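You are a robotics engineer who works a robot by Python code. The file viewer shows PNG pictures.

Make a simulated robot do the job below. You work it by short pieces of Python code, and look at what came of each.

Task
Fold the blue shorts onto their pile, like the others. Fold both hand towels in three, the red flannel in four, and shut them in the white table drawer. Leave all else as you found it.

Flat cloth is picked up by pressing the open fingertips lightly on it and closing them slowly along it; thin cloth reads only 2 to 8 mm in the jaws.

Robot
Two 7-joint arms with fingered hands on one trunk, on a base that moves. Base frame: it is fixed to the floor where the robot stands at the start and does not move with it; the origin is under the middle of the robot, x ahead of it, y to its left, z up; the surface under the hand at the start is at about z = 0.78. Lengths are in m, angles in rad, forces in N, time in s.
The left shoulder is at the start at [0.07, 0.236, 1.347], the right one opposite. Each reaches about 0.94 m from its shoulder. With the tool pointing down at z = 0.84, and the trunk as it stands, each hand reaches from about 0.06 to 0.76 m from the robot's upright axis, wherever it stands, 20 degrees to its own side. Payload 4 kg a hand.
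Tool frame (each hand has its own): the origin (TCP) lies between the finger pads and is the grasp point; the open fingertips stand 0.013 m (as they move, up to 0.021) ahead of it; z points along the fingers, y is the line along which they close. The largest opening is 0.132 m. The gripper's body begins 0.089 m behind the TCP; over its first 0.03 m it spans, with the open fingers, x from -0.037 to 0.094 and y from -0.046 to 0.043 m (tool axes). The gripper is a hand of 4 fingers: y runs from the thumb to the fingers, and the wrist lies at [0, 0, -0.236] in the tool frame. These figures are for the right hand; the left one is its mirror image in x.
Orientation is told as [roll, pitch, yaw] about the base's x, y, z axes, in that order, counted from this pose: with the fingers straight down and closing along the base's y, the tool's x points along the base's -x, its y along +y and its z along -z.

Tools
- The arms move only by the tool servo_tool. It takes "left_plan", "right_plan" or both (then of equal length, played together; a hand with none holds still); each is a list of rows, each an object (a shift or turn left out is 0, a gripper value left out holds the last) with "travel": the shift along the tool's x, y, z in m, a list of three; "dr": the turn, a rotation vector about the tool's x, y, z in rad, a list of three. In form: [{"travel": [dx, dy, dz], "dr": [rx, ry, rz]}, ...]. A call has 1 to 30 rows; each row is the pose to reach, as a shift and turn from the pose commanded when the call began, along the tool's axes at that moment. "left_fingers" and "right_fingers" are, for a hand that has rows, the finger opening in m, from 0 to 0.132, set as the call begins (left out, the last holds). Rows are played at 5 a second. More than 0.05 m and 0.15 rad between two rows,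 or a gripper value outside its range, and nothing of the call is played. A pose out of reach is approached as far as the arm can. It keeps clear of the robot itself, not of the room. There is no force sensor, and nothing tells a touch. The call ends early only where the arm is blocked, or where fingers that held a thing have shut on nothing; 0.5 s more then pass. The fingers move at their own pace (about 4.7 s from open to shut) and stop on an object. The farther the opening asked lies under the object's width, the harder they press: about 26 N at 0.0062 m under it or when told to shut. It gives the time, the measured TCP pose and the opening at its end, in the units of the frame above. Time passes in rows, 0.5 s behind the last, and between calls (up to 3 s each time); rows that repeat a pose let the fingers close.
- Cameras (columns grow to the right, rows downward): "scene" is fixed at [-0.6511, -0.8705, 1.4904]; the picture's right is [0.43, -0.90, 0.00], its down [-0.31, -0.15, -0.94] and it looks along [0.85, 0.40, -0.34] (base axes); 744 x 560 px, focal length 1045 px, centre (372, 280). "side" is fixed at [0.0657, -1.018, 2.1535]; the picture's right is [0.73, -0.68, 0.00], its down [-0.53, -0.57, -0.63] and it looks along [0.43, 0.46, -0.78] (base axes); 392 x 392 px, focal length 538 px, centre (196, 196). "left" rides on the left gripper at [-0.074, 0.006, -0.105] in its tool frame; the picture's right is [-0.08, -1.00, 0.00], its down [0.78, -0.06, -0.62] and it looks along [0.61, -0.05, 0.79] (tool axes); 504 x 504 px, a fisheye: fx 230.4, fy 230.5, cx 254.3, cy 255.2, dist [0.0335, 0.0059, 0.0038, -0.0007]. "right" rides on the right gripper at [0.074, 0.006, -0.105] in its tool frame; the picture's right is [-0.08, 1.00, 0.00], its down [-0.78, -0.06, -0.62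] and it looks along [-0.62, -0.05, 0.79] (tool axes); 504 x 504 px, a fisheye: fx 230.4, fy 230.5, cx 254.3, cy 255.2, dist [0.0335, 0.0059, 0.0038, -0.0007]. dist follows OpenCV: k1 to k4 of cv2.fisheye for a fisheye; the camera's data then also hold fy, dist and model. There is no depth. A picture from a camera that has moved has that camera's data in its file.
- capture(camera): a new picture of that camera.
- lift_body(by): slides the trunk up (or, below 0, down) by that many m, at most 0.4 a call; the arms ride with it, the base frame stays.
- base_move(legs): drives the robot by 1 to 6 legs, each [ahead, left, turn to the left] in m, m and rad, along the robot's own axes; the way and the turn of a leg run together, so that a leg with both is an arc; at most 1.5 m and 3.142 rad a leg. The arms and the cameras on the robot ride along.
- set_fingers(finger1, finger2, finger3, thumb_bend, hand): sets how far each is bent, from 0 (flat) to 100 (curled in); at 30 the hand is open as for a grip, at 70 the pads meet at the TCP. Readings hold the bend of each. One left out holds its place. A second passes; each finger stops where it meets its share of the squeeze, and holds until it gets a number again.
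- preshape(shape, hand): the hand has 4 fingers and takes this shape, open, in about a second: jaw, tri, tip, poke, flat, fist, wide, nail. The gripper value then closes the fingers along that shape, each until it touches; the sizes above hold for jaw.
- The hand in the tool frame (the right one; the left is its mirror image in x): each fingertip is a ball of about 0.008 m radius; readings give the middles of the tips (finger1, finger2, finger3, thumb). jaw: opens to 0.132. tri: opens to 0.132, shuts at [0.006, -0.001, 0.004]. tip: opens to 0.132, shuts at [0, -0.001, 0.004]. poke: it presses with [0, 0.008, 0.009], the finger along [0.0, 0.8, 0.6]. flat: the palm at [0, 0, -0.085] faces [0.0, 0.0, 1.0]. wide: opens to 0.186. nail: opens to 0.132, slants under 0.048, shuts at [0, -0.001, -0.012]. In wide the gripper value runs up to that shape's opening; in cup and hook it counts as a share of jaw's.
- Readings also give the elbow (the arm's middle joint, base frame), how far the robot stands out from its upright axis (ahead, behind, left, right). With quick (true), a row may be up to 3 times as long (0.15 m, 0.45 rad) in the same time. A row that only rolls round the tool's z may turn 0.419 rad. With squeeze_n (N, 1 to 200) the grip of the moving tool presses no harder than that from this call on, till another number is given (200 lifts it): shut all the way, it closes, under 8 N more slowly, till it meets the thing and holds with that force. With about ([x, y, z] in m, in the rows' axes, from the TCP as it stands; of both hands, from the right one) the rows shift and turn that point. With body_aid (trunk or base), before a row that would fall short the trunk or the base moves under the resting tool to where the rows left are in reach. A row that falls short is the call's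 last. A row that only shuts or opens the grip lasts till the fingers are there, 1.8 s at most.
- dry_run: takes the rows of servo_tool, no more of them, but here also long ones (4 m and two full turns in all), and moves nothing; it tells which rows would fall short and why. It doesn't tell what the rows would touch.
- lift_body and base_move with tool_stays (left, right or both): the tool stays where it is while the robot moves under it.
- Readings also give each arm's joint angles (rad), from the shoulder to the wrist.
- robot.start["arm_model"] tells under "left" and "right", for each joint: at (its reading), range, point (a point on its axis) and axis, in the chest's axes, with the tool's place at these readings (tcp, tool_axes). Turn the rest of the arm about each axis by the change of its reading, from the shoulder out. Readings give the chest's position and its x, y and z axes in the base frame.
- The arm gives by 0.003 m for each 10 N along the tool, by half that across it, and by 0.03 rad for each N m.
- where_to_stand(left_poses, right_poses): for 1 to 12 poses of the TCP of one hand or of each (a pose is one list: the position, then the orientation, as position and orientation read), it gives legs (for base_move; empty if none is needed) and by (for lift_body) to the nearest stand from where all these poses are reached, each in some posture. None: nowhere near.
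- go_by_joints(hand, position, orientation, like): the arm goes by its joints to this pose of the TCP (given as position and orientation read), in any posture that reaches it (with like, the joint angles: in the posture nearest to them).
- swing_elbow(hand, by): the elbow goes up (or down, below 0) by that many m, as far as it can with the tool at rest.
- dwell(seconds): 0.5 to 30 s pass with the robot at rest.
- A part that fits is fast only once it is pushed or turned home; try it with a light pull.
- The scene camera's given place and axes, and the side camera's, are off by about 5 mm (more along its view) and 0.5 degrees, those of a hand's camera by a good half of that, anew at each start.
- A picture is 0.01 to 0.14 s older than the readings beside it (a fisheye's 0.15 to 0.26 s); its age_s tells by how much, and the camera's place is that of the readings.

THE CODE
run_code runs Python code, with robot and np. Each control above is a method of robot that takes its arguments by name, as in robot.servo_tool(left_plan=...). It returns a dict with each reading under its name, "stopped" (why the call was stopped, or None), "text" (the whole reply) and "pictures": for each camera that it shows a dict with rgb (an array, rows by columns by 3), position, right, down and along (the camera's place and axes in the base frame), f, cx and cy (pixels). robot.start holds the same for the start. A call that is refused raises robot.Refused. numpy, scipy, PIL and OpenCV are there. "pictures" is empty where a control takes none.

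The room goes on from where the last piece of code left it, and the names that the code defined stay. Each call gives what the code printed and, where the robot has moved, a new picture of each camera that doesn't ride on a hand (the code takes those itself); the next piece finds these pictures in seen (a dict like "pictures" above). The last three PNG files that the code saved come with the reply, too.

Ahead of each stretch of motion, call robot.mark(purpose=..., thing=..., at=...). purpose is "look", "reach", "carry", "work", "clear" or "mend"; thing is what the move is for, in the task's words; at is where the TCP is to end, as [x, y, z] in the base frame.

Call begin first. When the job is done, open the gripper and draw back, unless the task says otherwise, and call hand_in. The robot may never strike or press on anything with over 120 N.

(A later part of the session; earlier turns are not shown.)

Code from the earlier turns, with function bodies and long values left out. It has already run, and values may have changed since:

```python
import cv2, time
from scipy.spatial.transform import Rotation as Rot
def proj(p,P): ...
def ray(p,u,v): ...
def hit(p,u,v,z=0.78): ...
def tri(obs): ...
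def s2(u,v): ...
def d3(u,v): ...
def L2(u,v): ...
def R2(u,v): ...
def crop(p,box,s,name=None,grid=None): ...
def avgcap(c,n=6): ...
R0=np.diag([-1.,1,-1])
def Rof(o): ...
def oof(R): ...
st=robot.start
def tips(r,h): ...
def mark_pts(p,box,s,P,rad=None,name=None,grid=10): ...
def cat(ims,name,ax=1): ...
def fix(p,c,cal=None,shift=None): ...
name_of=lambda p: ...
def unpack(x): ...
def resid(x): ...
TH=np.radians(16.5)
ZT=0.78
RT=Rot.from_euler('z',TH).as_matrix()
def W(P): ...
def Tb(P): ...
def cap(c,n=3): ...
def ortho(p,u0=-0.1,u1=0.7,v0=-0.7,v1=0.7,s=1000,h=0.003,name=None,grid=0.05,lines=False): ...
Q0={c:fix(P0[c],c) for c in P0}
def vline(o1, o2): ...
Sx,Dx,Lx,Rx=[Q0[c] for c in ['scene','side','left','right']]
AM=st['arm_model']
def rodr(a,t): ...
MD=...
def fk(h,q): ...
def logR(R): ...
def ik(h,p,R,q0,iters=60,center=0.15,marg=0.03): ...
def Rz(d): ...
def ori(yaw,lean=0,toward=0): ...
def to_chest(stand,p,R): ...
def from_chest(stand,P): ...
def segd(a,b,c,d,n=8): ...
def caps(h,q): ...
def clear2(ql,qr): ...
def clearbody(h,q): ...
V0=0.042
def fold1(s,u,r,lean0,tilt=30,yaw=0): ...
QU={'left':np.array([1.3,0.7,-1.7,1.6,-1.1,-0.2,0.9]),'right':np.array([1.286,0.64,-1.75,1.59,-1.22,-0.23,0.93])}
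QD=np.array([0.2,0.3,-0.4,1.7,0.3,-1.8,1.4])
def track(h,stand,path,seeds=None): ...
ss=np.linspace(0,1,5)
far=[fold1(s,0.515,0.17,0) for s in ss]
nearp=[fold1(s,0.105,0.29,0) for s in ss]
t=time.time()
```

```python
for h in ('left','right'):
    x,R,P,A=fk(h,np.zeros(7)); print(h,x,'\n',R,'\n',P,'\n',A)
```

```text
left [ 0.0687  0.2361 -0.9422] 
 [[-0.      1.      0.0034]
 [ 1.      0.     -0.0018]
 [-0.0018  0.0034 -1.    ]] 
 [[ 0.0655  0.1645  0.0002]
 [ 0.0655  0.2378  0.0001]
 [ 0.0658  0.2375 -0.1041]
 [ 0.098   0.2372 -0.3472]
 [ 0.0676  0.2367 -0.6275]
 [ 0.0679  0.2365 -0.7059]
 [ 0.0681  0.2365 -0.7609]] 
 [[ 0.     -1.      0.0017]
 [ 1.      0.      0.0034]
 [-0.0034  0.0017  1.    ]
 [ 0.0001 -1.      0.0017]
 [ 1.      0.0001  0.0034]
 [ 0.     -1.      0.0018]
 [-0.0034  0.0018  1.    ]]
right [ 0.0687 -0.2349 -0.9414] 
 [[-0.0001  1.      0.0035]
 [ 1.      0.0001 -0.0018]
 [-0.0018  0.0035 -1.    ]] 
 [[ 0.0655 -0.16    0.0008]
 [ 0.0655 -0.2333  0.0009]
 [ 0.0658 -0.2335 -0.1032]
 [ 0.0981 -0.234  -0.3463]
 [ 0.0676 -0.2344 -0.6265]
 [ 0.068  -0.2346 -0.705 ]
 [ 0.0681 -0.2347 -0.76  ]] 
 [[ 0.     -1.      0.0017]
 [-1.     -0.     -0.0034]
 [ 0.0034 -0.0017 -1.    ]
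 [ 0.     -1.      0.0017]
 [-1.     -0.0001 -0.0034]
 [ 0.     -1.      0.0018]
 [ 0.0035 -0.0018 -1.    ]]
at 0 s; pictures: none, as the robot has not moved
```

```python
RT0=np.array([[0,1,0],[1,0,0],[0,0,-1.]])
def bR(ax,t):
    t=np.asarray(t,float); c,s=np.cos(t),np.sin(t); M=np.zeros(t.shape+(3,3)); i,j=[(1,2),(2,0),(0,1)][ax]
    M[...,ax,ax]=1; M[...,i,i]=c; M[...,j,j]=c; M[...,i,j]=-s; M[...,j,i]=s; return M
_q4=np.linspace(0.2,2.52,400); _sx=0.0305-0.032*np.cos(_q4)+0.3473*np.sin(_q4); _sz=0.2802+0.032*np.sin(_q4)+0.3473*np.cos(_q4); _L=np.hypot(_sx,_sz)
G7=np.linspace(-3,3,121); G6=np.linspace(-2.007,2.007,81)
def allik(h,p,R):
    sg=1 if h=='left' else -1; m=MD[h]; Sh=np.array([0.0655,0.2378 if sg>0 else -0.2333,0.0005])
    P6=p-0.236*R[:,2]; Rf=R@RT0.T; w=Rf.T@(Sh-P6)
    def ev(q7,q6):
        M=bR(2,-sg*q7)@bR(1,q6); d=np.einsum('...ji,j->...i',M,w)-np.array([0,0,0.0784]); L=np.linalg.norm(d,axis=-1)
        q4=np.interp(-L,-_L,_q4); return d[...,0]-np.interp(q4,_q4,_sx),d,q4,M,(L<_L[0])&(L>_L[-1])
    a,b=np.meshgrid(G7,G6,indexing='ij'); F,_,_,_,ok=ev(a,b)
    i,j=np.nonzero((F[:,:-1]*F[:,1:]<0)&ok[:,:-1]&ok[:,1:]); t=F[i,j]/(F[i,j]-F[i,j+1]); q7=G7[i]; q6=G6[j]+t*(G6[1]-G6[0])
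    i,j=np.nonzero((F[:-1]*F[1:]<0)&ok[:-1]&ok[1:]); t=F[i,j]/(F[i,j]-F[i+1,j]); q7=np.r_[q7,G7[i]+t*(G7[1]-G7[0])]; q6=np.r_[q6,G6[j]]
    if len(q7)==0: return np.zeros((0,7)),np.zeros((0,3,3))
    F,d,q4,M,ok=ev(q7,q6); q5=sg*np.arctan2(d[:,1],d[:,2])
    R5=Rf@M; R4=R5@bR(0,-sg*q5); R3=R4@bR(1,q4)
    e=Rot.from_matrix(R3).as_euler('YXZ'); q1=-e[:,0]; q2=sg*e[:,1]; q3=sg*e[:,2]
    wrap=lambda x,c:(x-c+np.pi)%(2*np.pi)-np.pi+c
    Q=np.vstack([np.stack([wrap(q1,0.9),q2,q3,q4,q5,q6,q7],1),np.stack([wrap(q1+np.pi,0.9),wrap(np.pi-q2,1),wrap(q3+np.pi,0),q4,q5,q6,q7],1)])
    P5=P6+R5[:,:,2]*0.0784; E=Sh+R3@np.array([0.032,0,-0.3473]); G=np.stack([E,P5,np.broadcast_to(P6,E.shape)],1); G=np.vstack([G,G])
    k=((Q>=m['lo'])&(Q<=m['hi'])).all(1); return Q[k],G[k]
def margin(h,Q):
    m=MD[h]; lo=m['lo'].copy(); lo[3]=0.2; return np.minimum(Q-lo,m['hi']-Q).min(-1)
for h in ('left','right'):
    x,R,P,A=fk(h,np.array(st[h+'_joint angles'])+[0,0,0,0,0,0.02,0]); t=time.time(); Q,G=allik(h,x,R); print(time.time()-t,len(Q)); print(Q[::8]); print([round(np.linalg.norm(fk(h,q)[0]-x),4) for q in Q[::8]])
```

```text
0.006706714630126953 34
[[ 1.3755  0.307  -1.6183  1.4591 -1.4213 -0.1983 -2.    ]
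 [ 1.8971  0.0541 -2.4649  1.6078 -0.6767  0.2655 -1.6   ]
 [ 0.3383 -0.1545 -0.3001  1.6483 -0.1051 -1.9855  2.    ]
 [ 1.5259  0.2843 -1.8526  1.5025 -1.2545 -0.0502 -1.9213]
 [ 0.4188 -0.0121 -0.5588  1.6278  0.4885 -2.007   1.6515]]
[np.float64(0.0023), np.float64(0.0027), np.float64(0.0016), np.float64(0.0024), np.float64(0.0015)]
0.002555370330810547 41
[[ 1.2033  1.0523 -1.3544  1.4424 -1.4384 -0.1488  0.35  ]
 [ 1.8582 -0.0408  2.3766  1.5824  0.7909  0.2799  1.6   ]
 [ 1.2924  1.0591 -1.4915  1.4567 -1.3874 -0.1003  0.372 ]
 [ 1.8851 -0.0142  2.4242  1.5905  0.7342  0.3011  1.5676]
 [ 1.4019 -0.244   1.6555  1.4419  1.4402 -0.1505  1.9359]
 [-1.0698  2.4303  0.2461  1.6104 -0.5703  0.3512  0.812 ]]
[np.float64(0.0028), np.float64(0.0032), np.float64(0.0028), np.float64(0.0032), np.float64(0.0027), np.float64(0.0033)]
at 0 s; pictures: none, as the robot has not moved
```

```python
def bodyclear(G,x):
    # G: n x 3 x 3 (elbow,P5,P6) in chest frame; x: tcp
    pts=np.concatenate([G,(G[:,:1]+G[:,1:2])/2,np.broadcast_to(x,(len(G),1,3))],1)
    lo=np.array([-0.25,-0.14,-0.38]); hi=np.array([0.11,0.14,0.12])
    return (np.linalg.norm(np.maximum(0,np.maximum(lo-pts,pts-hi)),axis=-1)-0.055).min(1)
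def plan(h,stand,path,q0=None,step=0.6,branch=None):
    sets=[]
    for i,(p,R) in enumerate(path):
        s=stand[i] if isinstance(stand,list) else stand
        pc,Rc=to_chest(s,p,R); Q,G=allik(h,pc,Rc)
        if len(Q)==0: return -1,None
        k=(Q[:,0]>-0.7)&(Q[:,1]<1.7)
        if branch=='up': k&=Q[:,5]>-1.2
        if branch=='down': k&=Q[:,5]<-0.9
        Q,G=Q[k],G[k]
        if len(Q)==0: return -1,None
        sets.append((Q,np.minimum(np.minimum(margin(h,Q),0.5),4*bodyclear(G,pc))))
    val=sets[0][1].copy(); tot=val.copy()
    if q0 is not None: val=np.where(np.abs(sets[0][0]-q0).max(1)<step,val,-2)
    back=[]
    for (Qa,_),(Qb,mb) in zip(sets[:-1],sets[1:]):
        d=np.abs(Qb[:,None]-Qa[None]).max(-1); v=np.where(d<step,np.minimum(val[None],mb[:,None]),-2); tt=tot[None]+mb[:,None]-0.5*d
        j=(v+0.01*tt).argmax(1); val=v[np.arange(len(j)),j]; tot=tt[np.arange(len(j)),j]; back.append(j)
    j=(val+0.01*tot).argmax(); best=val[j]; qs=[sets[-1][0][j]]
    for b,(Q,_) in zip(back[::-1],sets[-2::-1]): j=b[j]; qs.append(Q[j])
    return best,np.array(qs[::-1])
ss=np.linspace(0,1,9); t=time.time(); res=[]
nearp=[fold1(s,0.105,0.29,0,tilt=20) for s in ss]
for lean in (0,25):
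  far=[fold1(s,0.515,0.17,lean,tilt=20) for s in ss]
  for fh,nh,hds,vs in (('left','right',(0,-15,-30,-45),(-0.1,0.0,0.1,0.2,0.3)),('right','left',(0,15,30,45),(-0.2,-0.1,0.0,0.1,0.2))):
    for u in (-0.13,-0.2,-0.27):
      for v in vs:
        for hd in hds:
          for z in (1.25,1.35,1.45):
            stand=(u,v,hd,z)
            a=plan(fh,stand,far)
            if a[0]<0: continue
            b=plan(nh,stand,nearp)
            if b[0]<0: continue
            ql,qr=(a[1],b[1]) if fh=='left' else (b[1],a[1])
            res.append((round(min(a[0],b[0]),2),lean,fh,stand,round(a[0],2),round(b[0],2),round(min(clear2(x,y) for x,y in zip(ql,qr)),2),a[1][0,5].round(1),b[1][0,5].round(1)))
print(time.time()-t)
for r in sorted(res,reverse=True)[:30]: print(r)
```

```text
8.641576290130615
at 0 s; pictures: none, as the robot has not moved
```

```python
def reachmap(h,R,z,hgt=0.02,branch=None):
    xs=np.arange(0.9,0.1,-0.05); ys=np.arange(0.7,-0.71,-0.1)
    print(h,z,'     '+' '.join('%4.1f'%y for y in ys))
    for x in xs:
        row=[]
        for y in ys:
            s=''
            for br in ('up','down'):
                m,_=plan(h,(0,0,0,z),[(np.array([x,y,hgt]),R)],branch=br); s+=('.' if m<0 else str(int(min(9,m*20))))
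            row.append(' '+s+' ')
        print('%.2f'%x,'          ',' '.join(row))
for z in (1.25,1.35,1.45): reachmap('right',ori(0),z)
reachmap('right',ori(0,30,0),1.35); reachmap('right',ori(0,30,0),1.2)
```

```text
right 1.25       0.7  0.6  0.5  0.4  0.3  0.2  0.1  0.0 -0.1 -0.2 -0.3 -0.4 -0.5 -0.6 -0.7
0.90             ..   ..   ..   ..   ..   ..   ..   ..   ..   ..   ..   ..   ..   ..   .. 
0.85             ..   ..   ..   ..   ..   ..   ..   ..   ..   ..   ..   ..   ..   ..   .. 
0.80             ..   ..   ..   ..   ..   ..   ..   ..   ..   ..   ..   ..   ..   ..   .. 
0.75             ..   ..   ..   ..   ..   ..   ..   ..   ..   ..   ..   ..   ..   ..   .. 
0.70             ..   ..   ..   ..   ..   ..   ..   .2   06   48   38   .8   ..   ..   .. 
0.65             ..   ..   ..   ..   ..   ..   ..   34   75   84   74   76   38   ..   .. 
0.60             ..   ..   ..   ..   ..   ..   01   73   82   72   72   73   85   18   .. 
0.55             ..   ..   ..   ..   ..   ..   31   82   81   71   81   71   82   76   .4 
0.50             ..   ..   ..   ..   ..   ..   42   81   80   70   70   70   81   83   58 
0.45             ..   ..   ..   ..   ..   ..   51   80   7.   7.   7.   7.   80   82   76 
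0.40             ..   ..   ..   ..   ..   00   50   8.   8.   7.   7.   7.   70   81   73 
0.35             ..   ..   ..   ..   ..   01   50   8.   7.   5.   5.   6.   8.   90   82 
0.30             ..   ..   ..   ..   ..   00   4.   7.   4.   20   30   4.   9.   90   92 
0.25             ..   ..   ..   ..   ..   .0   2.   6.   20   00   10   30   7.   9.   91 
0.20             ..   ..   ..   ..   ..   ..   1.   2.   0.   ..   ..   10   6.   9.   91 
0.15             ..   ..   ..   ..   ..   ..   ..   ..   ..   ..   ..   0.   5.   9.   90 
right 1.35       0.7  0.6  0.5  0.4  0.3  0.2  0.1  0.0 -0.1 -0.2 -0.3 -0.4 -0.5 -0.6 -0.7
0.90             ..   ..   ..   ..   ..   ..   ..   ..   ..   ..   ..   ..   ..   ..   .. 
0.85             ..   ..   ..   ..   ..   ..   ..   ..   ..   ..   ..   ..   ..   ..   .. 
0.80             ..   ..   ..   ..   ..   ..   ..   ..   ..   ..   ..   ..   ..   ..   .. 
0.75             ..   ..   ..   ..   ..   ..   ..   ..   ..   ..   ..   ..   ..   ..   .. 
0.70             ..   ..   ..   ..   ..   ..   ..   ..   ..   .3   .2   ..   ..   ..   .. 
0.65             ..   ..   ..   ..   ..   ..   ..   .3   57   89   89   49   ..   ..   .. 
0.60             ..   ..   ..   ..   ..   ..   .0   55   97   98   99   99   69   ..   .. 
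0.55             ..   ..   ..   ..   ..   ..   22   75   95   96   96   97   99   59   .. 
0.50             ..   ..   ..   ..   ..   ..   43   84   94   95   95   95   97   99   .1 
0.45             ..   ..   ..   ..   ..   ..   52   93   94   94   95   95   96   98   69 
0.40             ..   ..   ..   ..   ..   00   51   83   94   94   94   95   95   96   99 
0.35             ..   ..   ..   ..   ..   00   51   83   83   84   95   94   95   95   99 
0.30             ..   ..   ..   ..   ..   00   41   82   73   85   85   94   94   95   98 
0.25             ..   ..   ..   ..   ..   0.   40   60   62   63   66   84   93   95   97 
0.20             ..   ..   ..   ..   ..   ..   2.   2.   21   33   53   61   92   95   96 
0.15             ..   ..   ..   ..   ..   ..   ..   ..   ..   11   33   50   63   64   96 
right 1.45       0.7  0.6  0.5  0.4  0.3  0.2  0.1  0.0 -0.1 -0.2 -0.3 -0.4 -0.5 -0.6 -0.7
0.90             ..   ..   ..   ..   ..   ..   ..   ..   ..   ..   ..   ..   ..   ..   .. 
0.85             ..   ..   ..   ..   ..   ..   ..   ..   ..   ..   ..   ..   ..   ..   .. 
0.80             ..   ..   ..   ..   ..   ..   ..   ..   ..   ..   ..   ..   ..   ..   .. 
0.75             ..   ..   ..   ..   ..   ..   ..   ..   ..   ..   ..   ..   ..   ..   .. 
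0.70             ..   ..   ..   ..   ..   ..   ..   ..   ..   ..   ..   ..   ..   ..   .. 
0.65             ..   ..   ..   ..   ..   ..   ..   ..   ..   ..   ..   ..   ..   ..   .. 
0.60             ..   ..   ..   ..   ..   ..   ..   ..   77   99   99   78   ..   ..   .. 
0.55             ..   ..   ..   ..   ..   ..   ..   55   99   99   99   99   89   ..   .. 
0.50             ..   ..   ..   ..   ..   ..   22   88   99   99   99   99   99   55   .. 
0.45             ..   ..   ..   ..   ..   ..   44   97   97   98   98   99   99   99   .. 
0.40             ..   ..   ..   ..   ..   ..   55   96   96   97   97   98   99   99   33 
0.35             ..   ..   ..   ..   ..   11   66   95   97   98   97   97   99   99   89 
0.30             ..   ..   ..   ..   ..   22   65   95   96   98   97   96   98   99   99 
0.25             ..   ..   ..   ..   ..   22   64   65   66   77   99   96   96   99   99 
0.20             ..   ..   ..   ..   ..   22   22   22   22   44   99   98   95   99   99 
0.15             ..   ..   ..   ..   ..   11   ..   ..   ..   11   88   97   95   98   99 
right 1.35       0.7  0.6  0.5  0.4  0.3  0.2  0.1  0.0 -0.1 -0.2 -0.3 -0.4 -0.5 -0.6 -0.7
0.90             ..   ..   ..   ..   ..   ..   ..   ..   ..   ..   ..   ..   ..   ..   .. 
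0.85             ..   ..   ..   ..   ..   ..   ..   ..   ..   ..   ..   ..   ..   ..   .. 
0.80             ..   ..   ..   ..   ..   ..   ..   ..   ..   4.   3.   ..   ..   ..   .. 
0.75             ..   ..   ..   ..   ..   ..   ..   5.   98   99   99   99   ..   ..   .. 
0.70             ..   ..   ..   ..   ..   ..   2.   99   99   99   99   99   99   ..   .. 
0.65             ..   ..   ..   ..   ..   ..   55   99   99   99   99   99   99   99   .. 
0.60             ..   ..   ..   ..   ..   00   77   99   99   99   99   99   99   99   .. 
0.55             ..   ..   ..   ..   ..   22   88   99   99   99   99   99   99   99   99 
0.50             ..   ..   ..   ..   ..   33   89   99   99   99   99   99   99   99   99 
0.45             ..   ..   ..   ..   ..   24   79   89   99   99   99   99   97   99   99 
0.40             ..   ..   ..   ..   ..   15   38   68   88   88   88   98   95   98   99 
0.35             ..   ..   ..   ..   ..   05   14   34   44   66   77   94   93   98   99 
0.30             ..   ..   ..   ..   ..   .2   .0   00   00   22   60   71   95   97   99 
0.25             ..   ..   ..   ..   ..   .0   ..   ..   ..   00   5.   71   93   96   97 
0.20             ..   ..   ..   ..   ..   ..   ..   ..   ..   00   5.   71   94   94   96 
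0.15             ..   ..   ..   ..   ..   ..   ..   ..   ..   0.   5.   72   93   93   95 
right 1.2       0.7  0.6  0.5  0.4  0.3  0.2  0.1  0.0 -0.1 -0.2 -0.3 -0.4 -0.5 -0.6 -0.7
0.90             ..   ..   ..   ..   ..   ..   ..   ..   ..   ..   ..   ..   ..   ..   .. 
0.85             ..   ..   ..   ..   ..   ..   ..   ..   44   88   77   ..   ..   ..   .. 
0.80             ..   ..   ..   ..   ..   ..   ..   55   99   99   99   99   77   ..   .. 
0.75             ..   ..   ..   ..   ..   ..   33   98   99   99   99   99   99   66   .. 
0.70             ..   ..   ..   ..   ..   ..   55   99   99   99   99   99   99   99   .. 
0.65             ..   ..   ..   ..   ..   01   66   98   99   98   98   99   99   99   79 
0.60             ..   ..   ..   ..   ..   12   56   98   98   96   95   95   98   99   99 
0.55             ..   ..   ..   ..   ..   13   57   77   88   98   95   94   96   97   99 
0.50             ..   ..   ..   ..   ..   03   45   76   77   66   66   83   95   95   97 
0.45             ..   ..   ..   ..   ..   .4   24   55   55   33   44   62   93   84   95 
0.40             ..   ..   ..   ..   ..   .3   12   43   33   11   11   40   62   72   74 
0.35             ..   ..   ..   ..   ..   .2   .1   12   00   ..   ..   21   61   81   82 
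0.30             ..   ..   ..   ..   ..   .0   .0   .0   ..   ..   ..   00   50   9.   91 
0.25             ..   ..   ..   ..   ..   ..   ..   ..   ..   ..   ..   ..   4.   9.   90 
0.20             ..   ..   ..   ..   ..   ..   ..   ..   ..   ..   ..   ..   4.   8.   8. 
0.15             ..   ..   ..   ..   ..   ..   ..   ..   ..   ..   ..   ..   4.   6.   7.
at 0 s; pictures: none, as the robot has not moved
```

```python
def foldpose(x,u,r,lean0,tilt,yaw=0,k=0.72):
    s=np.arccos(np.clip(x/r,-1,1))/np.pi; return fold1(s,u,r,lean0,tilt,yaw)
def fpath(u,r,lean,tilt,dl,n=4,yaw=0):
    s1=np.arccos(dl/2/r)/np.pi; A=[];B=[]
    for s in np.linspace(0,s1,n):
        p,_=fold1(s,u,r,lean,0); A.append((p,ori(yaw,lean,0)))
    for f in np.linspace(0,1,n):
        p,_=fold1(1-s1+s1*f,u,r,lean,0); B.append((p,rodr(np.array([1.,0,0]),np.radians(tilt*f))@ori(yaw,lean,0)))
    return A,B
t=time.time(); res=[]
for lean in (0,):
 for dl in (0.2,0.26):
  fA,fB=fpath(0.515,0.17,lean,20,dl); nA,nB=fpath(0.105,0.29,0,25,dl,6)
  for fh,nh,hds,vs in (('left','right',(-10,-20,-30,-40,-50),(0.2,0.25,0.3,0.35,0.4,0.45)),('right','left',(10,20,30,40,50),(-0.15,-0.1,-0.05,0.0,0.05,0.1))):
    for u in (-0.10,-0.14,-0.18,-0.22):
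      for v in vs:
        for hd in hds:
          for z in (1.25,1.30,1.35):
            sA=(u,v,hd,z); sB=(u,v-dl,hd,z)
            a=plan(fh,[sA]*4+[sB]*4,fA+fB)
            if a[0]<0: continue
            b=plan(nh,[sA]*6+[sB]*6,nA+nB)
            if b[0]<0: continue
            ia=[0,3,4,7]; ib=[0,5,6,11]
            ql,qr=(a[1][ia],b[1][ib]) if fh=='left' else (b[1][ib],a[1][ia])
            res.append((round(min(a[0],b[0]),2),dl,fh,sA,round(a[0],2),round(b[0],2),round(min(clear2(x,y) for x,y in zip(ql,qr)),2),a[1][0,5].round(1),b[1][0,5].round(1)))
print(time.time()-t)
np.set_printoptions(legacy='1.25')
for r in sorted(res,reverse=True)[:30]: print(r)
```

```text
22.51990032196045
(0.08, 0.26, 'left', (-0.1, 0.4, -40, 1.3), 0.08, 0.12, 0.04, -1.8, -0.4)
(0.08, 0.26, 'left', (-0.14, 0.4, -50, 1.35), 0.19, 0.08, 0.02, -1.6, -0.5)
(0.07, 0.26, 'left', (-0.1, 0.45, -50, 1.3), 0.07, 0.16, 0.06, -1.8, -0.4)
(0.06, 0.26, 'left', (-0.1, 0.4, -50, 1.35), 0.14, 0.06, 0.03, -1.7, -0.5)
(0.06, 0.26, 'left', (-0.1, 0.4, -50, 1.3), 0.12, 0.06, 0.08, 0.1, -0.4)
(0.06, 0.26, 'left', (-0.14, 0.35, -40, 1.35), 0.11, 0.06, -0.0, -1.6, -0.5)
(0.05, 0.26, 'left', (-0.1, 0.4, -50, 1.25), 0.13, 0.05, 0.11, 0.1, -0.3)
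(0.05, 0.26, 'left', (-0.14, 0.4, -50, 1.3), 0.06, 0.05, 0.02, -1.8, -0.4)
(0.04, 0.26, 'left', (-0.14, 0.35, -30, 1.25), 0.04, 0.11, 0.01, -1.8, -0.3)
(0.04, 0.26, 'left', (-0.14, 0.35, -40, 1.3), 0.08, 0.04, -0.0, -1.8, -0.4)
(0.03, 0.26, 'left', (-0.14, 0.4, -50, 1.25), 0.19, 0.03, 0.06, 0.2, -0.3)
(0.02, 0.26, 'left', (-0.14, 0.4, -40, 1.25), 0.02, 0.13, 0.04, -1.8, -0.3)
(0.02, 0.26, 'left', (-0.14, 0.3, -30, 1.3), 0.1, 0.02, -0.03, -1.7, -0.4)
(0.02, 0.26, 'left', (-0.18, 0.4, -50, 1.3), 0.12, 0.02, 0.01, -1.7, -0.4)
(0.01, 0.26, 'left', (-0.1, 0.45, -50, 1.25), 0.01, 0.16, 0.09, 0.3, -0.3)
(0.01, 0.26, 'left', (-0.1, 0.4, -40, 1.25), 0.01, 0.1, 0.08, 0.3, -0.3)
(0.01, 0.26, 'left', (-0.1, 0.35, -30, 1.3), 0.09, 0.01, 0.01, -1.8, -0.4)
(0.01, 0.26, 'left', (-0.14, 0.35, -40, 1.25), 0.1, 0.01, 0.06, 0.3, -0.3)
(0.01, 0.26, 'left', (-0.14, 0.25, -20, 1.3), 0.13, 0.01, -0.06, -1.7, -0.4)
(0.01, 0.26, 'left', (-0.18, 0.3, -30, 1.25), 0.06, 0.01, -0.03, -1.8, -0.3)
(0.0, 0.26, 'left', (-0.14, 0.45, -50, 1.25), 0.0, 0.14, 0.05, -1.9, -0.2)
(0.0, 0.26, 'left', (-0.18, 0.35, -40, 1.25), 0.02, 0.0, -0.01, -1.8, -0.3)
at 0 s; pictures: none, as the robot has not moved
```

```python
def basefree(s):
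    return min(np.hypot(s[0]-0.02,s[1]-0.58),np.hypot(s[0]-0.015,s[1]+0.588),np.hypot(max(0,0.06-s[0]),max(0,s[1]+0.666)))-0.33
t=time.time(); res=[]
for lean in (20,30,40):
 for dl in (0.22,0.28):
  fA,fB=fpath(0.515,0.17,lean,20,dl); nA,nB=fpath(0.105,0.29,0,25,dl,6)
  for fh,nh,hds,vs in (('left','right',(0,-10,-20,-30,-40),(0.25,0.3,0.35,0.4,0.45)),):
    for u in (-0.18,-0.22,-0.26,-0.3):
      for v in vs:
        if basefree((u,v))<0: continue
        for hd in hds:
          for z in (1.2,1.25,1.30,1.35):
            sA=(u,v,hd,z); sB=(u,v-dl,hd,z)
            a=plan(fh,[sA]*4+[sB]*4,fA+fB)
            if a[0]<0: continue
            b=plan(nh,[sA]*6+[sB]*6,nA+nB)
            if b[0]<0: continue
            ia=[0,3,4,7]; ib=[0,5,6,11]
            ql,qr=(a[1][ia],b[1][ib]) if fh=='left' else (b[1][ib],a[1][ia])
            res.append((round(min(a[0],b[0]),2),lean,dl,sA,round(a[0],2),round(b[0],2),round(min(clear2(x,y) for x,y in zip(ql,qr)),2),a[1][0,5].round(1),b[1][0,5].round(1)))
print(time.time()-t)
for r in sorted(res,reverse=True)[:40]: print(r)
```

```text
25.606730222702026
(0.24, 40, 0.28, (-0.22, 0.35, -20, 1.25), 0.25, 0.24, 0.04, -1.2, -0.2)
(0.23, 40, 0.28, (-0.22, 0.35, -20, 1.2), 0.32, 0.23, 0.04, -1.4, -0.1)
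(0.22, 40, 0.28, (-0.26, 0.35, -20, 1.2), 0.22, 0.24, 0.03, -1.3, 0.0)
(0.21, 40, 0.28, (-0.26, 0.4, -30, 1.2), 0.36, 0.21, 0.03, -1.3, 0.0)
(0.21, 30, 0.28, (-0.22, 0.35, -20, 1.2), 0.21, 0.23, 0.04, -1.4, -0.1)
(0.16, 40, 0.28, (-0.18, 0.3, -20, 1.35), 0.34, 0.16, 0.02, -1.0, -0.5)
(0.16, 40, 0.28, (-0.18, 0.25, -10, 1.35), 0.25, 0.16, 0.01, -1.0, -0.5)
(0.16, 40, 0.28, (-0.22, 0.25, -10, 1.3), 0.25, 0.16, -0.0, -1.1, -0.3)
(0.16, 40, 0.28, (-0.26, 0.25, -10, 1.25), 0.22, 0.16, -0.01, -1.1, -0.2)
(0.16, 40, 0.28, (-0.26, 0.25, -10, 1.2), 0.3, 0.16, -0.01, -1.2, -0.0)
(0.16, 30, 0.28, (-0.18, 0.3, -20, 1.35), 0.26, 0.16, 0.02, -1.2, -0.5)
(0.14, 40, 0.28, (-0.22, 0.35, -30, 1.35), 0.22, 0.14, 0.01, -1.0, -0.4)
(0.14, 40, 0.28, (-0.22, 0.3, -20, 1.3), 0.36, 0.14, 0.01, -1.1, -0.3)
(0.14, 30, 0.28, (-0.22, 0.3, -20, 1.3), 0.27, 0.14, 0.02, -1.2, -0.3)
(0.14, 30, 0.28, (-0.26, 0.25, -10, 1.2), 0.14, 0.16, -0.01, -1.3, -0.0)
(0.13, 40, 0.28, (-0.18, 0.3, -20, 1.3), 0.43, 0.13, 0.02, -1.2, -0.3)
(0.13, 40, 0.28, (-0.22, 0.35, -30, 1.3), 0.46, 0.13, 0.02, -1.1, -0.3)
(0.13, 40, 0.28, (-0.22, 0.3, -20, 1.25), 0.44, 0.13, 0.01, -1.2, -0.2)
(0.13, 40, 0.28, (-0.22, 0.25, -10, 1.25), 0.34, 0.13, 0.01, -1.2, -0.2)
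(0.13, 40, 0.28, (-0.26, 0.3, -20, 1.25), 0.36, 0.13, -0.0, -1.2, -0.2)
(0.13, 40, 0.28, (-0.26, 0.3, -20, 1.2), 0.43, 0.13, 0.01, -1.3, -0.1)
(0.13, 40, 0.22, (-0.18, 0.3, -20, 1.3), 0.2, 0.13, 0.04, -1.2, -0.3)
(0.13, 40, 0.22, (-0.22, 0.3, -20, 1.25), 0.2, 0.13, 0.03, -1.3, -0.2)
(0.13, 30, 0.28, (-0.18, 0.3, -20, 1.3), 0.36, 0.13, 0.03, -1.3, -0.3)
(0.13, 30, 0.28, (-0.22, 0.35, -30, 1.3), 0.4, 0.13, 0.02, -1.3, -0.3)
(0.13, 30, 0.28, (-0.22, 0.3, -20, 1.25), 0.35, 0.13, 0.03, -1.4, -0.2)
(0.13, 30, 0.28, (-0.22, 0.25, -10, 1.25), 0.23, 0.13, -0.0, -1.3, -0.2)
(0.13, 30, 0.28, (-0.26, 0.3, -20, 1.2), 0.32, 0.13, 0.01, -1.4, -0.1)
(0.13, 20, 0.28, (-0.18, 0.3, -20, 1.3), 0.26, 0.13, 0.02, -1.4, -0.3)
(0.13, 20, 0.28, (-0.22, 0.3, -20, 1.25), 0.21, 0.13, 0.0, -1.5, -0.2)
(0.12, 40, 0.28, (-0.22, 0.35, -30, 1.25), 0.5, 0.12, 0.03, -1.3, -0.2)
(0.12, 40, 0.28, (-0.22, 0.3, -20, 1.2), 0.48, 0.12, 0.01, -1.3, -0.1)
(0.12, 40, 0.22, (-0.22, 0.35, -30, 1.25), 0.32, 0.12, 0.04, -1.3, -0.2)
(0.12, 40, 0.22, (-0.22, 0.3, -20, 1.2), 0.29, 0.12, 0.02, -1.4, -0.1)
(0.12, 30, 0.28, (-0.22, 0.35, -30, 1.25), 0.46, 0.12, 0.01, -1.4, -0.2)
(0.12, 30, 0.28, (-0.22, 0.3, -20, 1.2), 0.39, 0.12, -0.0, -1.5, -0.1)
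(0.12, 30, 0.22, (-0.22, 0.3, -20, 1.2), 0.16, 0.12, 0.03, -1.5, -0.1)
(0.12, 20, 0.28, (-0.22, 0.35, -30, 1.25), 0.37, 0.12, -0.01, -1.5, -0.2)
(0.12, 20, 0.28, (-0.22, 0.3, -20, 1.2), 0.28, 0.12, -0.01, -1.6, -0.1)
(0.11, 40, 0.28, (-0.18, 0.3, -20, 1.25), 0.49, 0.11, 0.04, -1.3, -0.2)
at 0 s; pictures: none, as the robot has not moved
```

```python
def armpts(h,G,x,R):
    Sh=np.array([0.0655,0.2378 if h=='left' else -0.2333,0.0]); sx=1 if h=='right' else -1; n=len(G)
    ch=[np.broadcast_to(Sh,(n,3)),G[:,0],G[:,1],G[:,2]]; P=[];r=[]
    for a,b,rad,k in ((0,1,0.06,5),(1,2,0.05,5),(2,3,0.045,2)):
        for f in np.linspace(0,1,k+1)[1:]: P.append(ch[a]+f*(ch[b]-ch[a])); r.append(rad)
    for d,rad in ((0.18,0.04),(0.115,0.05),(0.05,0.04),(0.0,0.03)): P.append(np.broadcast_to(x-d*R[:,2],(n,3))); r.append(rad)
    P.append(np.broadcast_to(x-0.11*R[:,2]+sx*0.078*R[:,0],(n,3))); r.append(0.02)
    return np.stack(P,1),np.array(r)
def solset(h,stand,p,R,thin=25):
    pc,Rc=to_chest(stand,p,R); Q,G=allik(h,pc,Rc)
    if len(Q)==0: return None
    k=(Q[:,0]>-0.7)&(Q[:,1]<1.7); Q,G=Q[k],G[k]
    if len(Q)==0: return None
    m=np.minimum(np.minimum(margin(h,Q),0.5),4*bodyclear(G,pc)); k=np.nonzero(m>0)[0]
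    if len(k)==0: return None
    k=k[::max(1,len(k)//thin)]; P,r=armpts(h,G[k],pc,Rc); return Q[k],m[k],P,r
def pair(stand,L,Rr):
    a=solset('left',stand,*L)
    if a is None: return None
    b=solset('right',stand,*Rr)
    if b is None: return None
    d=(np.linalg.norm(a[2][:,None,:,None]-b[2][None,:,None,:],axis=-1)-a[3][:,None]-b[3][None,:]).min((2,3))
    sc=np.minimum(np.minimum(a[1][:,None],b[1][None]),3*d); i,j=np.unravel_index((sc+0.01*(a[1][:,None]+b[1][None])).argmax(),sc.shape)
    return round(sc[i,j],2),round(a[1][i],2),round(b[1][j],2),round(d[i,j],2),a[0][i].round(1),b[0][j].round(1)
def search(L,Rr,us,vs,hds,zs,n=5):
    res=[]
    for u in us:
        for v in vs:
            if basefree((u,v))<0: continue
            for hd in hds:
                for z in zs:
                    r=pair((u,v,hd,z),L,Rr)
                    if r: res.append((r[0],(round(u,2),round(v,2),hd,z))+r[1:])
    res.sort(key=lambda r:-r[0])
    for r in res[:n]: print(*r)
    return res
np.set_printoptions(precision=4,suppress=True,linewidth=200,legacy='1.25')
t=time.time()
for lean in (0,20,35):
  for yl in (0,180):
    print('pick, left far',lean,yl)
    search((np.array([0.515,0.212,0.018]),ori(yl,lean,0)),(np.array([0.105,0.332,0.018]),ori(0)),(-0.14,-0.18,-0.22,-0.26,-0.3),(0.2,0.25,0.3,0.35,0.4,0.45),(-10,-20,-30,-40,-50),(1.25,1.3,1.35),3)
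for lean in (0,20,35):
    print('release, right far',lean)
    search((np.array([0.105,-0.25,0.018]),ori(180)),(np.array([0.515,-0.13,0.018]),ori(0,lean,0)),(-0.14,-0.18,-0.22,-0.26,-0.3),(-0.2,-0.25,-0.3,-0.35,-0.4,-0.45),(10,20,30,40,50),(1.25,1.3,1.35),3)
print(time.time()-t)
```

```text
pick, left far 0 0
0.13 (-0.18, 0.3, -20, 1.3) 0.15 0.14 0.04 [ 1.4 -0.  -2.4  0.5 -0.9  0.6 -2. ] [ 1.2 -0.3 -1.9  1.7 -1.3 -0.3  1.6]
0.11 (-0.14, 0.25, -10, 1.3) 0.31 0.11 0.05 [ 1.4 -0.1 -2.1  0.5 -1.1  0.4 -2.2] [ 1.3 -0.3 -2.   1.7 -1.3 -0.4  1.9]
0.11 (-0.18, 0.3, -20, 1.25) 0.21 0.11 0.05 [ 1.5  0.  -2.4  0.7 -1.   0.5 -2. ] [ 1.4 -0.3 -1.9  1.8 -1.3 -0.2  1.7]
pick, left far 0 180
0.14 (-0.18, 0.3, -20, 1.3) 0.15 0.14 0.05 [ 1.4 -0.  -2.4  0.5 -0.9  0.6  1.2] [ 1.2 -0.3 -1.9  1.7 -1.3 -0.3  1.6]
0.11 (-0.14, 0.25, -10, 1.3) 0.32 0.11 0.05 [ 1.4 -0.1 -2.2  0.6 -1.1  0.4  1. ] [ 1.3 -0.3 -2.   1.7 -1.3 -0.4  1.9]
0.11 (-0.18, 0.3, -20, 1.25) 0.31 0.11 0.04 [ 1.5  0.  -2.3  0.6 -1.1  0.5  1.1] [ 1.4 -0.3 -1.9  1.8 -1.3 -0.2  1.7]
pick, left far 20 0
0.2 (-0.18, 0.3, -10, 1.3) 0.25 0.2 0.07 [ 1.4 -0.1 -2.3  0.8 -0.8  0.1 -1.8] [ 1.4 -0.2 -2.1  1.8 -1.1 -0.3  1.8]
0.19 (-0.18, 0.3, -10, 1.25) 0.28 0.23 0.06 [ 1.6 -0.1 -2.3  0.9 -0.9  0.1 -1.8] [ 1.5 -0.2 -2.   1.9 -1.2 -0.2  1.9]
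0.17 (-0.18, 0.25, -10, 1.35) 0.46 0.17 0.06 [ 1.2  0.1 -1.8  0.7 -0.9 -0.3 -2.3] [ 1.1 -0.2 -1.9  1.5 -1.3 -0.5  1.6]
pick, left far 20 180
0.2 (-0.18, 0.3, -10, 1.3) 0.25 0.2 0.07 [ 1.4 -0.1 -2.3  0.8 -0.8  0.1  1.3] [ 1.4 -0.2 -2.1  1.8 -1.1 -0.3  1.8]
0.19 (-0.18, 0.3, -10, 1.25) 0.21 0.23 0.06 [ 1.6 -0.1 -2.4  1.  -0.8  0.1  1.4] [ 1.5 -0.2 -2.   1.9 -1.2 -0.2  1.9]
0.17 (-0.18, 0.25, -10, 1.35) 0.48 0.17 0.06 [ 1.2  0.1 -1.8  0.7 -0.9 -0.4  0.8] [ 1.1 -0.2 -1.9  1.5 -1.3 -0.5  1.6]
pick, left far 35 0
0.23 (-0.22, 0.35, -20, 1.25) 0.3 0.24 0.08 [ 1.   0.2 -1.1  1.1 -0.8 -1.1 -2.7] [ 1.5 -0.2 -2.   1.8 -1.2 -0.2  1.6]
0.22 (-0.18, 0.3, -10, 1.3) 0.34 0.23 0.07 [ 1.4 -0.  -2.2  1.  -0.8 -0.4 -1.8] [ 1.4 -0.2 -2.1  1.8 -1.2 -0.3  1.8]
0.22 (-0.22, 0.35, -20, 1.3) 0.5 0.25 0.07 [ 1.3  0.1 -2.   0.9 -0.8 -0.5 -2. ] [ 1.4 -0.2 -2.   1.7 -1.2 -0.3  1.5]
pick, left far 35 180
0.24 (-0.22, 0.35, -20, 1.25) 0.5 0.24 0.08 [ 0.8  0.2 -0.8  1.1 -0.5 -1.2  0. ] [ 1.5 -0.2 -2.   1.8 -1.2 -0.2  1.6]
0.22 (-0.18, 0.3, -10, 1.3) 0.38 0.23 0.07 [ 1.4 -0.  -2.2  1.  -0.8 -0.4  1.3] [ 1.4 -0.2 -2.1  1.8 -1.2 -0.3  1.8]
0.22 (-0.22, 0.35, -20, 1.3) 0.5 0.25 0.07 [ 1.3  0.1 -1.9  0.9 -0.8 -0.5  1.1] [ 1.4 -0.2 -2.   1.7 -1.2 -0.3  1.5]
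release, right far 0
0.19 (-0.18, -0.3, 30, 1.3) 0.19 0.2 0.07 [ 1.3 -0.2 -2.   1.7 -1.2 -0.3  1.4] [ 1.4  0.  -2.4  0.4 -1.   0.6  1.2]
0.18 (-0.18, -0.3, 30, 1.25) 0.18 0.31 0.07 [ 1.5 -0.2 -2.   1.9 -1.3 -0.2  1.5] [ 1.5  0.1 -2.3  0.7 -1.1  0.5  1.2]
0.17 (-0.14, -0.25, 20, 1.3) 0.17 0.29 0.07 [ 1.3 -0.2 -2.   1.9 -1.2 -0.4  1.7] [ 1.3  0.  -1.9  0.5 -1.2  0.2  1. ]
release, right far 20
0.26 (-0.14, -0.25, 10, 1.3) 0.27 0.26 0.09 [ 1.4 -0.1 -2.1  2.  -1.2 -0.4  1.9] [ 1.5 -0.1 -2.3  0.9 -0.9 -0.1  1.4]
0.26 (-0.18, -0.3, 20, 1.25) 0.29 0.29 0.09 [ 1.6 -0.1 -2.   2.  -1.1 -0.2  1.7] [ 1.6 -0.  -2.3  0.9 -0.9  0.1  1.4]
0.25 (-0.14, -0.25, 10, 1.35) 0.29 0.26 0.08 [ 1.2 -0.1 -2.1  1.8 -1.2 -0.5  1.8] [ 1.2 -0.1 -2.   0.7 -0.9 -0.2  1. ]
release, right far 35
0.29 (-0.18, -0.3, 20, 1.25) 0.29 0.5 0.1 [ 1.6 -0.1 -2.   2.  -1.1 -0.2  1.7] [ 0.8  0.2 -0.9  1.2 -0.5 -1.3  0.1]
0.28 (-0.18, -0.3, 20, 1.3) 0.3 0.5 0.09 [ 1.4 -0.1 -2.1  1.9 -1.1 -0.3  1.6] [ 1.   0.2 -1.3  1.  -0.8 -1.   0.6]
0.28 (-0.22, -0.35, 30, 1.3) 0.28 0.5 0.09 [ 1.4 -0.1 -2.   1.7 -1.2 -0.3  1.3] [ 1.   0.2 -1.3  0.9 -0.8 -0.9  0.7]
12.59261417388916
at 0 s; pictures: none, as the robot has not moved
```

```python
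RX=lambda d: rodr(np.array([1.,0,0]),np.radians(d))
def fpath2(u,r,lean0,lean1,tilt,dl,yaw,n=4):
    s1=np.arccos(dl/2/r)/np.pi; A=[];B=[]
    for f in np.linspace(0,1,n):
        p,_=fold1(s1*f,u,r,0,0); A.append((p,ori(yaw,lean0+(lean1-lean0)*f,0)))
    for f in np.linspace(0,1,n):
        p,_=fold1(1-s1+s1*f,u,r,0,0); B.append((p,RX(tilt*f)@ori(yaw,lean1,0)))
    return A,B
t=time.time(); res=[]
for dl in (0.24,0.28):
  fA,fB=fpath2(0.51,0.172,10,25,20,dl,180); nA,nB=fpath2(0.108,0.287,0,0,25,dl,0,6)
  for u in (-0.14,-0.17,-0.2):
    for v in (0.24,0.27,0.3,0.33):
      if basefree((u,v))<0: continue
      for hd in (-10,-16.5,-23):
        for z in (1.26,1.30,1.347):
            sA=(u,v,hd,z); sB=(u,v-dl,hd,z)
            a=plan('left',[sA]*4+[sB]*4,fA+fB,branch='up')
            if a[0]<0: continue
            b=plan('right',[sA]*6+[sB]*6,nA+nB,branch='up')
            if b[0]<0: continue
            res.append((round(min(a[0],b[0]),2),dl,sA,round(a[0],2),round(b[0],2),pair(sA,fA[0],nA[0])[:4],pair(sA,fA[-1],nA[-1])[:4]))
print(time.time()-t)
for r in sorted(res,reverse=True)[:20]: print(r)
```

```text
4.6957714557647705
(0.14, 0.28, (-0.17, 0.24, -10, 1.347), 0.17, 0.14, (0.15, 0.38, 0.15, 0.06), (0.22, 0.5, 0.22, 0.14))
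(0.14, 0.28, (-0.2, 0.24, -10, 1.3), 0.15, 0.14, (0.12, 0.19, 0.14, 0.04), (0.24, 0.49, 0.24, 0.14))
(0.13, 0.28, (-0.17, 0.3, -23, 1.347), 0.26, 0.13, (0.14, 0.48, 0.14, 0.11), (0.28, 0.5, 0.28, 0.12))
(0.13, 0.28, (-0.17, 0.27, -16.5, 1.347), 0.22, 0.13, (0.14, 0.48, 0.14, 0.08), (0.24, 0.5, 0.24, 0.14))
(0.13, 0.28, (-0.2, 0.3, -23, 1.347), 0.13, 0.13, (0.14, 0.45, 0.14, 0.08), (0.37, 0.5, 0.37, 0.13))
(0.12, 0.28, (-0.17, 0.27, -16.5, 1.3), 0.26, 0.12, (0.12, 0.45, 0.12, 0.08), (0.19, 0.5, 0.19, 0.15))
(0.12, 0.28, (-0.2, 0.27, -16.5, 1.3), 0.18, 0.12, (0.12, 0.46, 0.12, 0.06), (0.28, 0.5, 0.28, 0.14))
(0.11, 0.28, (-0.14, 0.27, -16.5, 1.347), 0.27, 0.11, (0.14, 0.48, 0.14, 0.11), (0.16, 0.5, 0.16, 0.14))
(0.11, 0.28, (-0.17, 0.3, -23, 1.3), 0.21, 0.11, (0.11, 0.46, 0.11, 0.1), (0.23, 0.47, 0.23, 0.16))
(0.11, 0.28, (-0.2, 0.3, -23, 1.3), 0.19, 0.11, (0.11, 0.46, 0.11, 0.08), (0.31, 0.5, 0.31, 0.14))
(0.11, 0.28, (-0.2, 0.27, -16.5, 1.26), 0.24, 0.11, (0.11, 0.38, 0.11, 0.05), (0.25, 0.44, 0.25, 0.13))
(0.1, 0.28, (-0.17, 0.3, -16.5, 1.3), 0.1, 0.11, (0.18, 0.47, 0.18, 0.08), (0.14, 0.46, 0.14, 0.16))
(0.1, 0.28, (-0.2, 0.3, -23, 1.26), 0.18, 0.1, (0.11, 0.37, 0.11, 0.06), (0.29, 0.41, 0.29, 0.14))
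(0.1, 0.28, (-0.2, 0.24, -10, 1.26), 0.17, 0.1, (0.12, 0.15, 0.12, 0.04), (0.22, 0.44, 0.22, 0.14))
(0.09, 0.28, (-0.17, 0.3, -23, 1.26), 0.19, 0.09, (0.09, 0.45, 0.09, 0.09), (0.2, 0.37, 0.2, 0.18))
(0.08, 0.28, (-0.17, 0.27, -16.5, 1.26), 0.21, 0.08, (0.1, 0.44, 0.1, 0.07), (0.16, 0.38, 0.16, 0.13))
(0.07, 0.28, (-0.14, 0.24, -10, 1.347), 0.21, 0.07, (0.13, 0.48, 0.13, 0.09), (0.14, 0.5, 0.14, 0.14))
(0.07, 0.28, (-0.17, 0.27, -23, 1.347), 0.33, 0.07, (0.08, 0.44, 0.08, 0.1), (0.31, 0.5, 0.31, 0.12))
(0.07, 0.28, (-0.17, 0.24, -10, 1.3), 0.2, 0.07, (0.13, 0.46, 0.13, 0.06), (0.16, 0.47, 0.16, 0.15))
(0.07, 0.28, (-0.17, 0.24, -16.5, 1.347), 0.35, 0.07, (0.08, 0.49, 0.08, 0.09), (0.3, 0.5, 0.3, 0.11))
at 0 s; pictures: none, as the robot has not moved
```

```python
from scipy.interpolate import PchipInterpolator, CubicSpline
from scipy.spatial.transform import Slerp
HS=('left','right'); LAST={'r':st}; CMD={}
def meas(h,r=None):
    r=r or LAST['r']; return Tb(r[h+'_position']),RT.T@Rof(r[h+'_orientation'])
def sync(hs=HS):
    for h in hs: CMD[h]=meas(h)
CMD={h:(meas(h)[0],RT.T@R0) for h in HS}
def stand_now():
    r=LAST['r']; x,y,a=r['robot x, y, heading']; p=Tb([x,y,0]); return (p[0],p[1],np.degrees(a-TH),r['chest position'][2])
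def show(hs=HS):
    r=LAST['r']
    if r.get('stopped'): print('STOPPED:',r['stopped'])
    for h in hs:
        p,R=meas(h); print(h,'p',p,'err',(p-CMD[h][0]).round(4),'aerr',round(np.linalg.norm(logR(R@CMD[h][1].T)),3),'w',r[h+'_width'],'q',np.round(r[h+'_joint angles'],2),'elb',Tb(r[h+'_elbow']).round(2))
    print('stand',np.round(stand_now(),3),'t',r['clock'])
def extra(r):
    ls=[l for l in r['text'].split('\n') if not any(l.startswith(k) for k in ('clock','left_','right_','trunk travel','robot x','stands out','chest '))]
    if ls: print('NOTE:',' | '.join(ls))
def done(r,resync=()):
    LAST['r']=r; extra(r); sync(resync); return r
def mark(purpose,thing,at): robot.mark(purpose=purpose,thing=thing,at=[float(x) for x in W(at)])
def sample(paths,v=0.04,w=0.12,ease=True,n=None,smooth=True):
    """paths: {hand:[(p,R),...]} waypoints (the commanded pose is put in front); returns {hand:[(p,R)] per row}"""
    full={h:[CMD[h]]+[(np.array(p,float),R) for p,R in pl] for h,pl in paths.items()}
    m=len(next(iter(full.values()))); c=np.zeros(m-1)
    for h,pl in full.items():
        for i in range(m-1): c[i]=max(c[i],np.linalg.norm(pl[i+1][0]-pl[i][0])/v,np.linalg.norm(logR(pl[i+1][1]@pl[i][1].T))/w,1e-3)
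    s=np.r_[0,np.cumsum(c)]; fixed=n is not None
    n=n or max(1,int(np.ceil(s[-1]+(2 if ease and s[-1]>1.5 else 0))))
    while True:
        k=np.arange(1,n+1); sp=np.minimum(np.minimum(k,n+1-k)/3,1) if ease else np.ones(n); tt=np.minimum(np.cumsum(sp)/sp.sum()*s[-1],s[-1])
        out={}; ok=True
        for h,pl in full.items():
            Pp=np.array([a for a,b in pl]); X=PchipInterpolator(s,Pp)(tt) if smooth and m>2 else np.stack([np.interp(tt,s,Pp[:,j]) for j in range(3)],1)
            Rs=Slerp(s,Rot.from_matrix([b for a,b in pl]))(tt).as_matrix(); out[h]=list(zip(X,Rs)); q=[CMD[h]]+out[h]
            ok&=all(np.linalg.norm(b[0]-a[0])<0.0485 and np.linalg.norm(logR(b[1]@a[1].T))<0.145 for a,b in zip(q[:-1],q[1:]))
        if ok: return out
        n+=1
def rows(h,pl,base=None):
    p0,Rc=base or CMD[h]; return [dict(travel=[float(x) for x in Rc.T@(p-p0)],dr=[float(x) for x in logR(Rc.T@R)]) for p,R in pl]
def play(seq,lf=None,rf=None,resync=True,**kw):
    n=len(next(iter(seq.values()))); k=int(np.ceil(n/30)); cuts=np.linspace(0,n,k+1).round().astype(int)
    for a,b in zip(cuts[:-1],cuts[1:]):
        args={h+'_plan':rows(h,pl[a:b]) for h,pl in seq.items()}
        if a==0:
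            if lf is not None: args['left_fingers']=float(lf)
            if rf is not None: args['right_fingers']=float(rf)
        r=done(robot.servo_tool(**args,**kw))
        for h,pl in seq.items(): CMD[h]=pl[b-1]
        errs={h:meas(h)[0]-CMD[h][0] for h in seq}; LAST['err']=errs
        if r.get('stopped') or max(np.linalg.norm(e) for e in errs.values())>0.012:
            show(); sync(list(seq)); raise RuntimeError('fell short / stopped: %s'%r.get('stopped'))
        if resync:
            for h in seq:
                p,R=meas(h); CMD[h]=(CMD[h][0]+0.7*(p-CMD[h][0]),rodr_v(0.3*logR(R@CMD[h][1].T))@CMD[h][1])
    return r
def rodr_v(w): return Rot.from_rotvec(w).as_matrix()
def move(left=None,right=None,lf=None,rf=None,v=0.04,w=0.12,n=None,ease=True,smooth=True,hold=0,**kw):
    seq=sample({h:p for h,p in (('left',left),('right',right)) if p is not None},v,w,ease,n,smooth)
    for h in seq: seq[h]+=[seq[h][-1]]*hold
    return play(seq,lf,rf,**kw)
def dry(left=None,right=None):
    args={h+'_plan':rows(h,[(np.array(a,float),b) for a,b in p]) for h,p in (('left',left),('right',right)) if p is not None}
    r=robot.dry_run(**args); extra(r); return r
def drive(*goals,**kw):
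    u,v,hd,_=stand_now(); legs=[]
    for g in goals:
        d=Rz(hd).T@np.array([g[0]-u,g[1]-v,0]); a=np.radians(g[2]-hd)
        if abs(a)>1e-3:   # way along an arc whose chord is d
            d=Rz(-np.degrees(a)/2)@d*(a/2)/np.sin(a/2)
        legs.append([float(d[0]),float(d[1]),float(a)]); u,v,hd=g
    return done(robot.base_move(legs=legs,**kw),HS)
mark('reach','blue shorts',[0.51,0.214,0.02])
r=drive((-0.175,0.28,-16.5)); show(); print(r['text'])
```

```text
left p [0.3528 0.1838 0.1424] err [0. 0. 0.] aerr 0.0 w 0.1318 q [ 0.35 -0.11 -0.38  1.65  0.08 -2.01  1.89] elb [0.09 0.4  0.25]
right p [ 0.2038 -0.2863  0.1421] err [0. 0. 0.] aerr 0.0 w 0.132 q [ 1.56  1.04 -1.92  1.5  -1.22  0.02  0.45] elb [-0.07 -0.29  0.55]
stand [ -0.179   0.284 -16.729   1.346] t 2.6
clock: 2.6
left_position: [0.7623, 0.1072, 0.9224]
left_orientation: [0.002, -0.005, -0.004]
left_width: 0.1318
left_shape: jaw
left_bend: [30.0, 30.0, 30.0, 30.0]
left_fingertips: [[-0.0228, 0.0738, 0.0054], [0.0002, 0.0742, 0.0055], [0.0226, 0.0737, 0.0053], [-0.0003, -0.0755, 0.0031]]
left_joint angles: [0.354, -0.106, -0.38, 1.649, 0.079, -2.009, 1.894]
left_elbow: [0.4449, 0.2372, 1.0341]
right_position: [0.7529, -0.3858, 0.9221]
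right_orientation: [0.002, 0.002, 0.007]
right_width: 0.132
right_shape: jaw
right_bend: [30.0, 30.0, 30.0, 30.0]
right_fingertips: [[0.0228, 0.074, 0.0047], [0.0003, 0.0742, 0.0052], [-0.0221, 0.0736, 0.0055], [-0.0002, -0.0753, 0.0036]]
right_joint angles: [1.564, 1.04, -1.915, 1.499, -1.22, 0.021, 0.452]
right_elbow: [0.497, -0.47, 1.335]
trunk travel left (down, up): [-0.826, 0.114]
robot x, y, heading: [0.2242, 0.052, -0.004]
stands out: [0.63, 0.29, 0.3, 0.6]
chest position: [0.2329, 0.0486, 1.3465]
chest axes: [[1.0, -0.0032, -0.0037], [0.0032, 1.0, 0.0016], [0.0037, -0.0016, 1.0]]
at 3 s; pictures: scene, side
```

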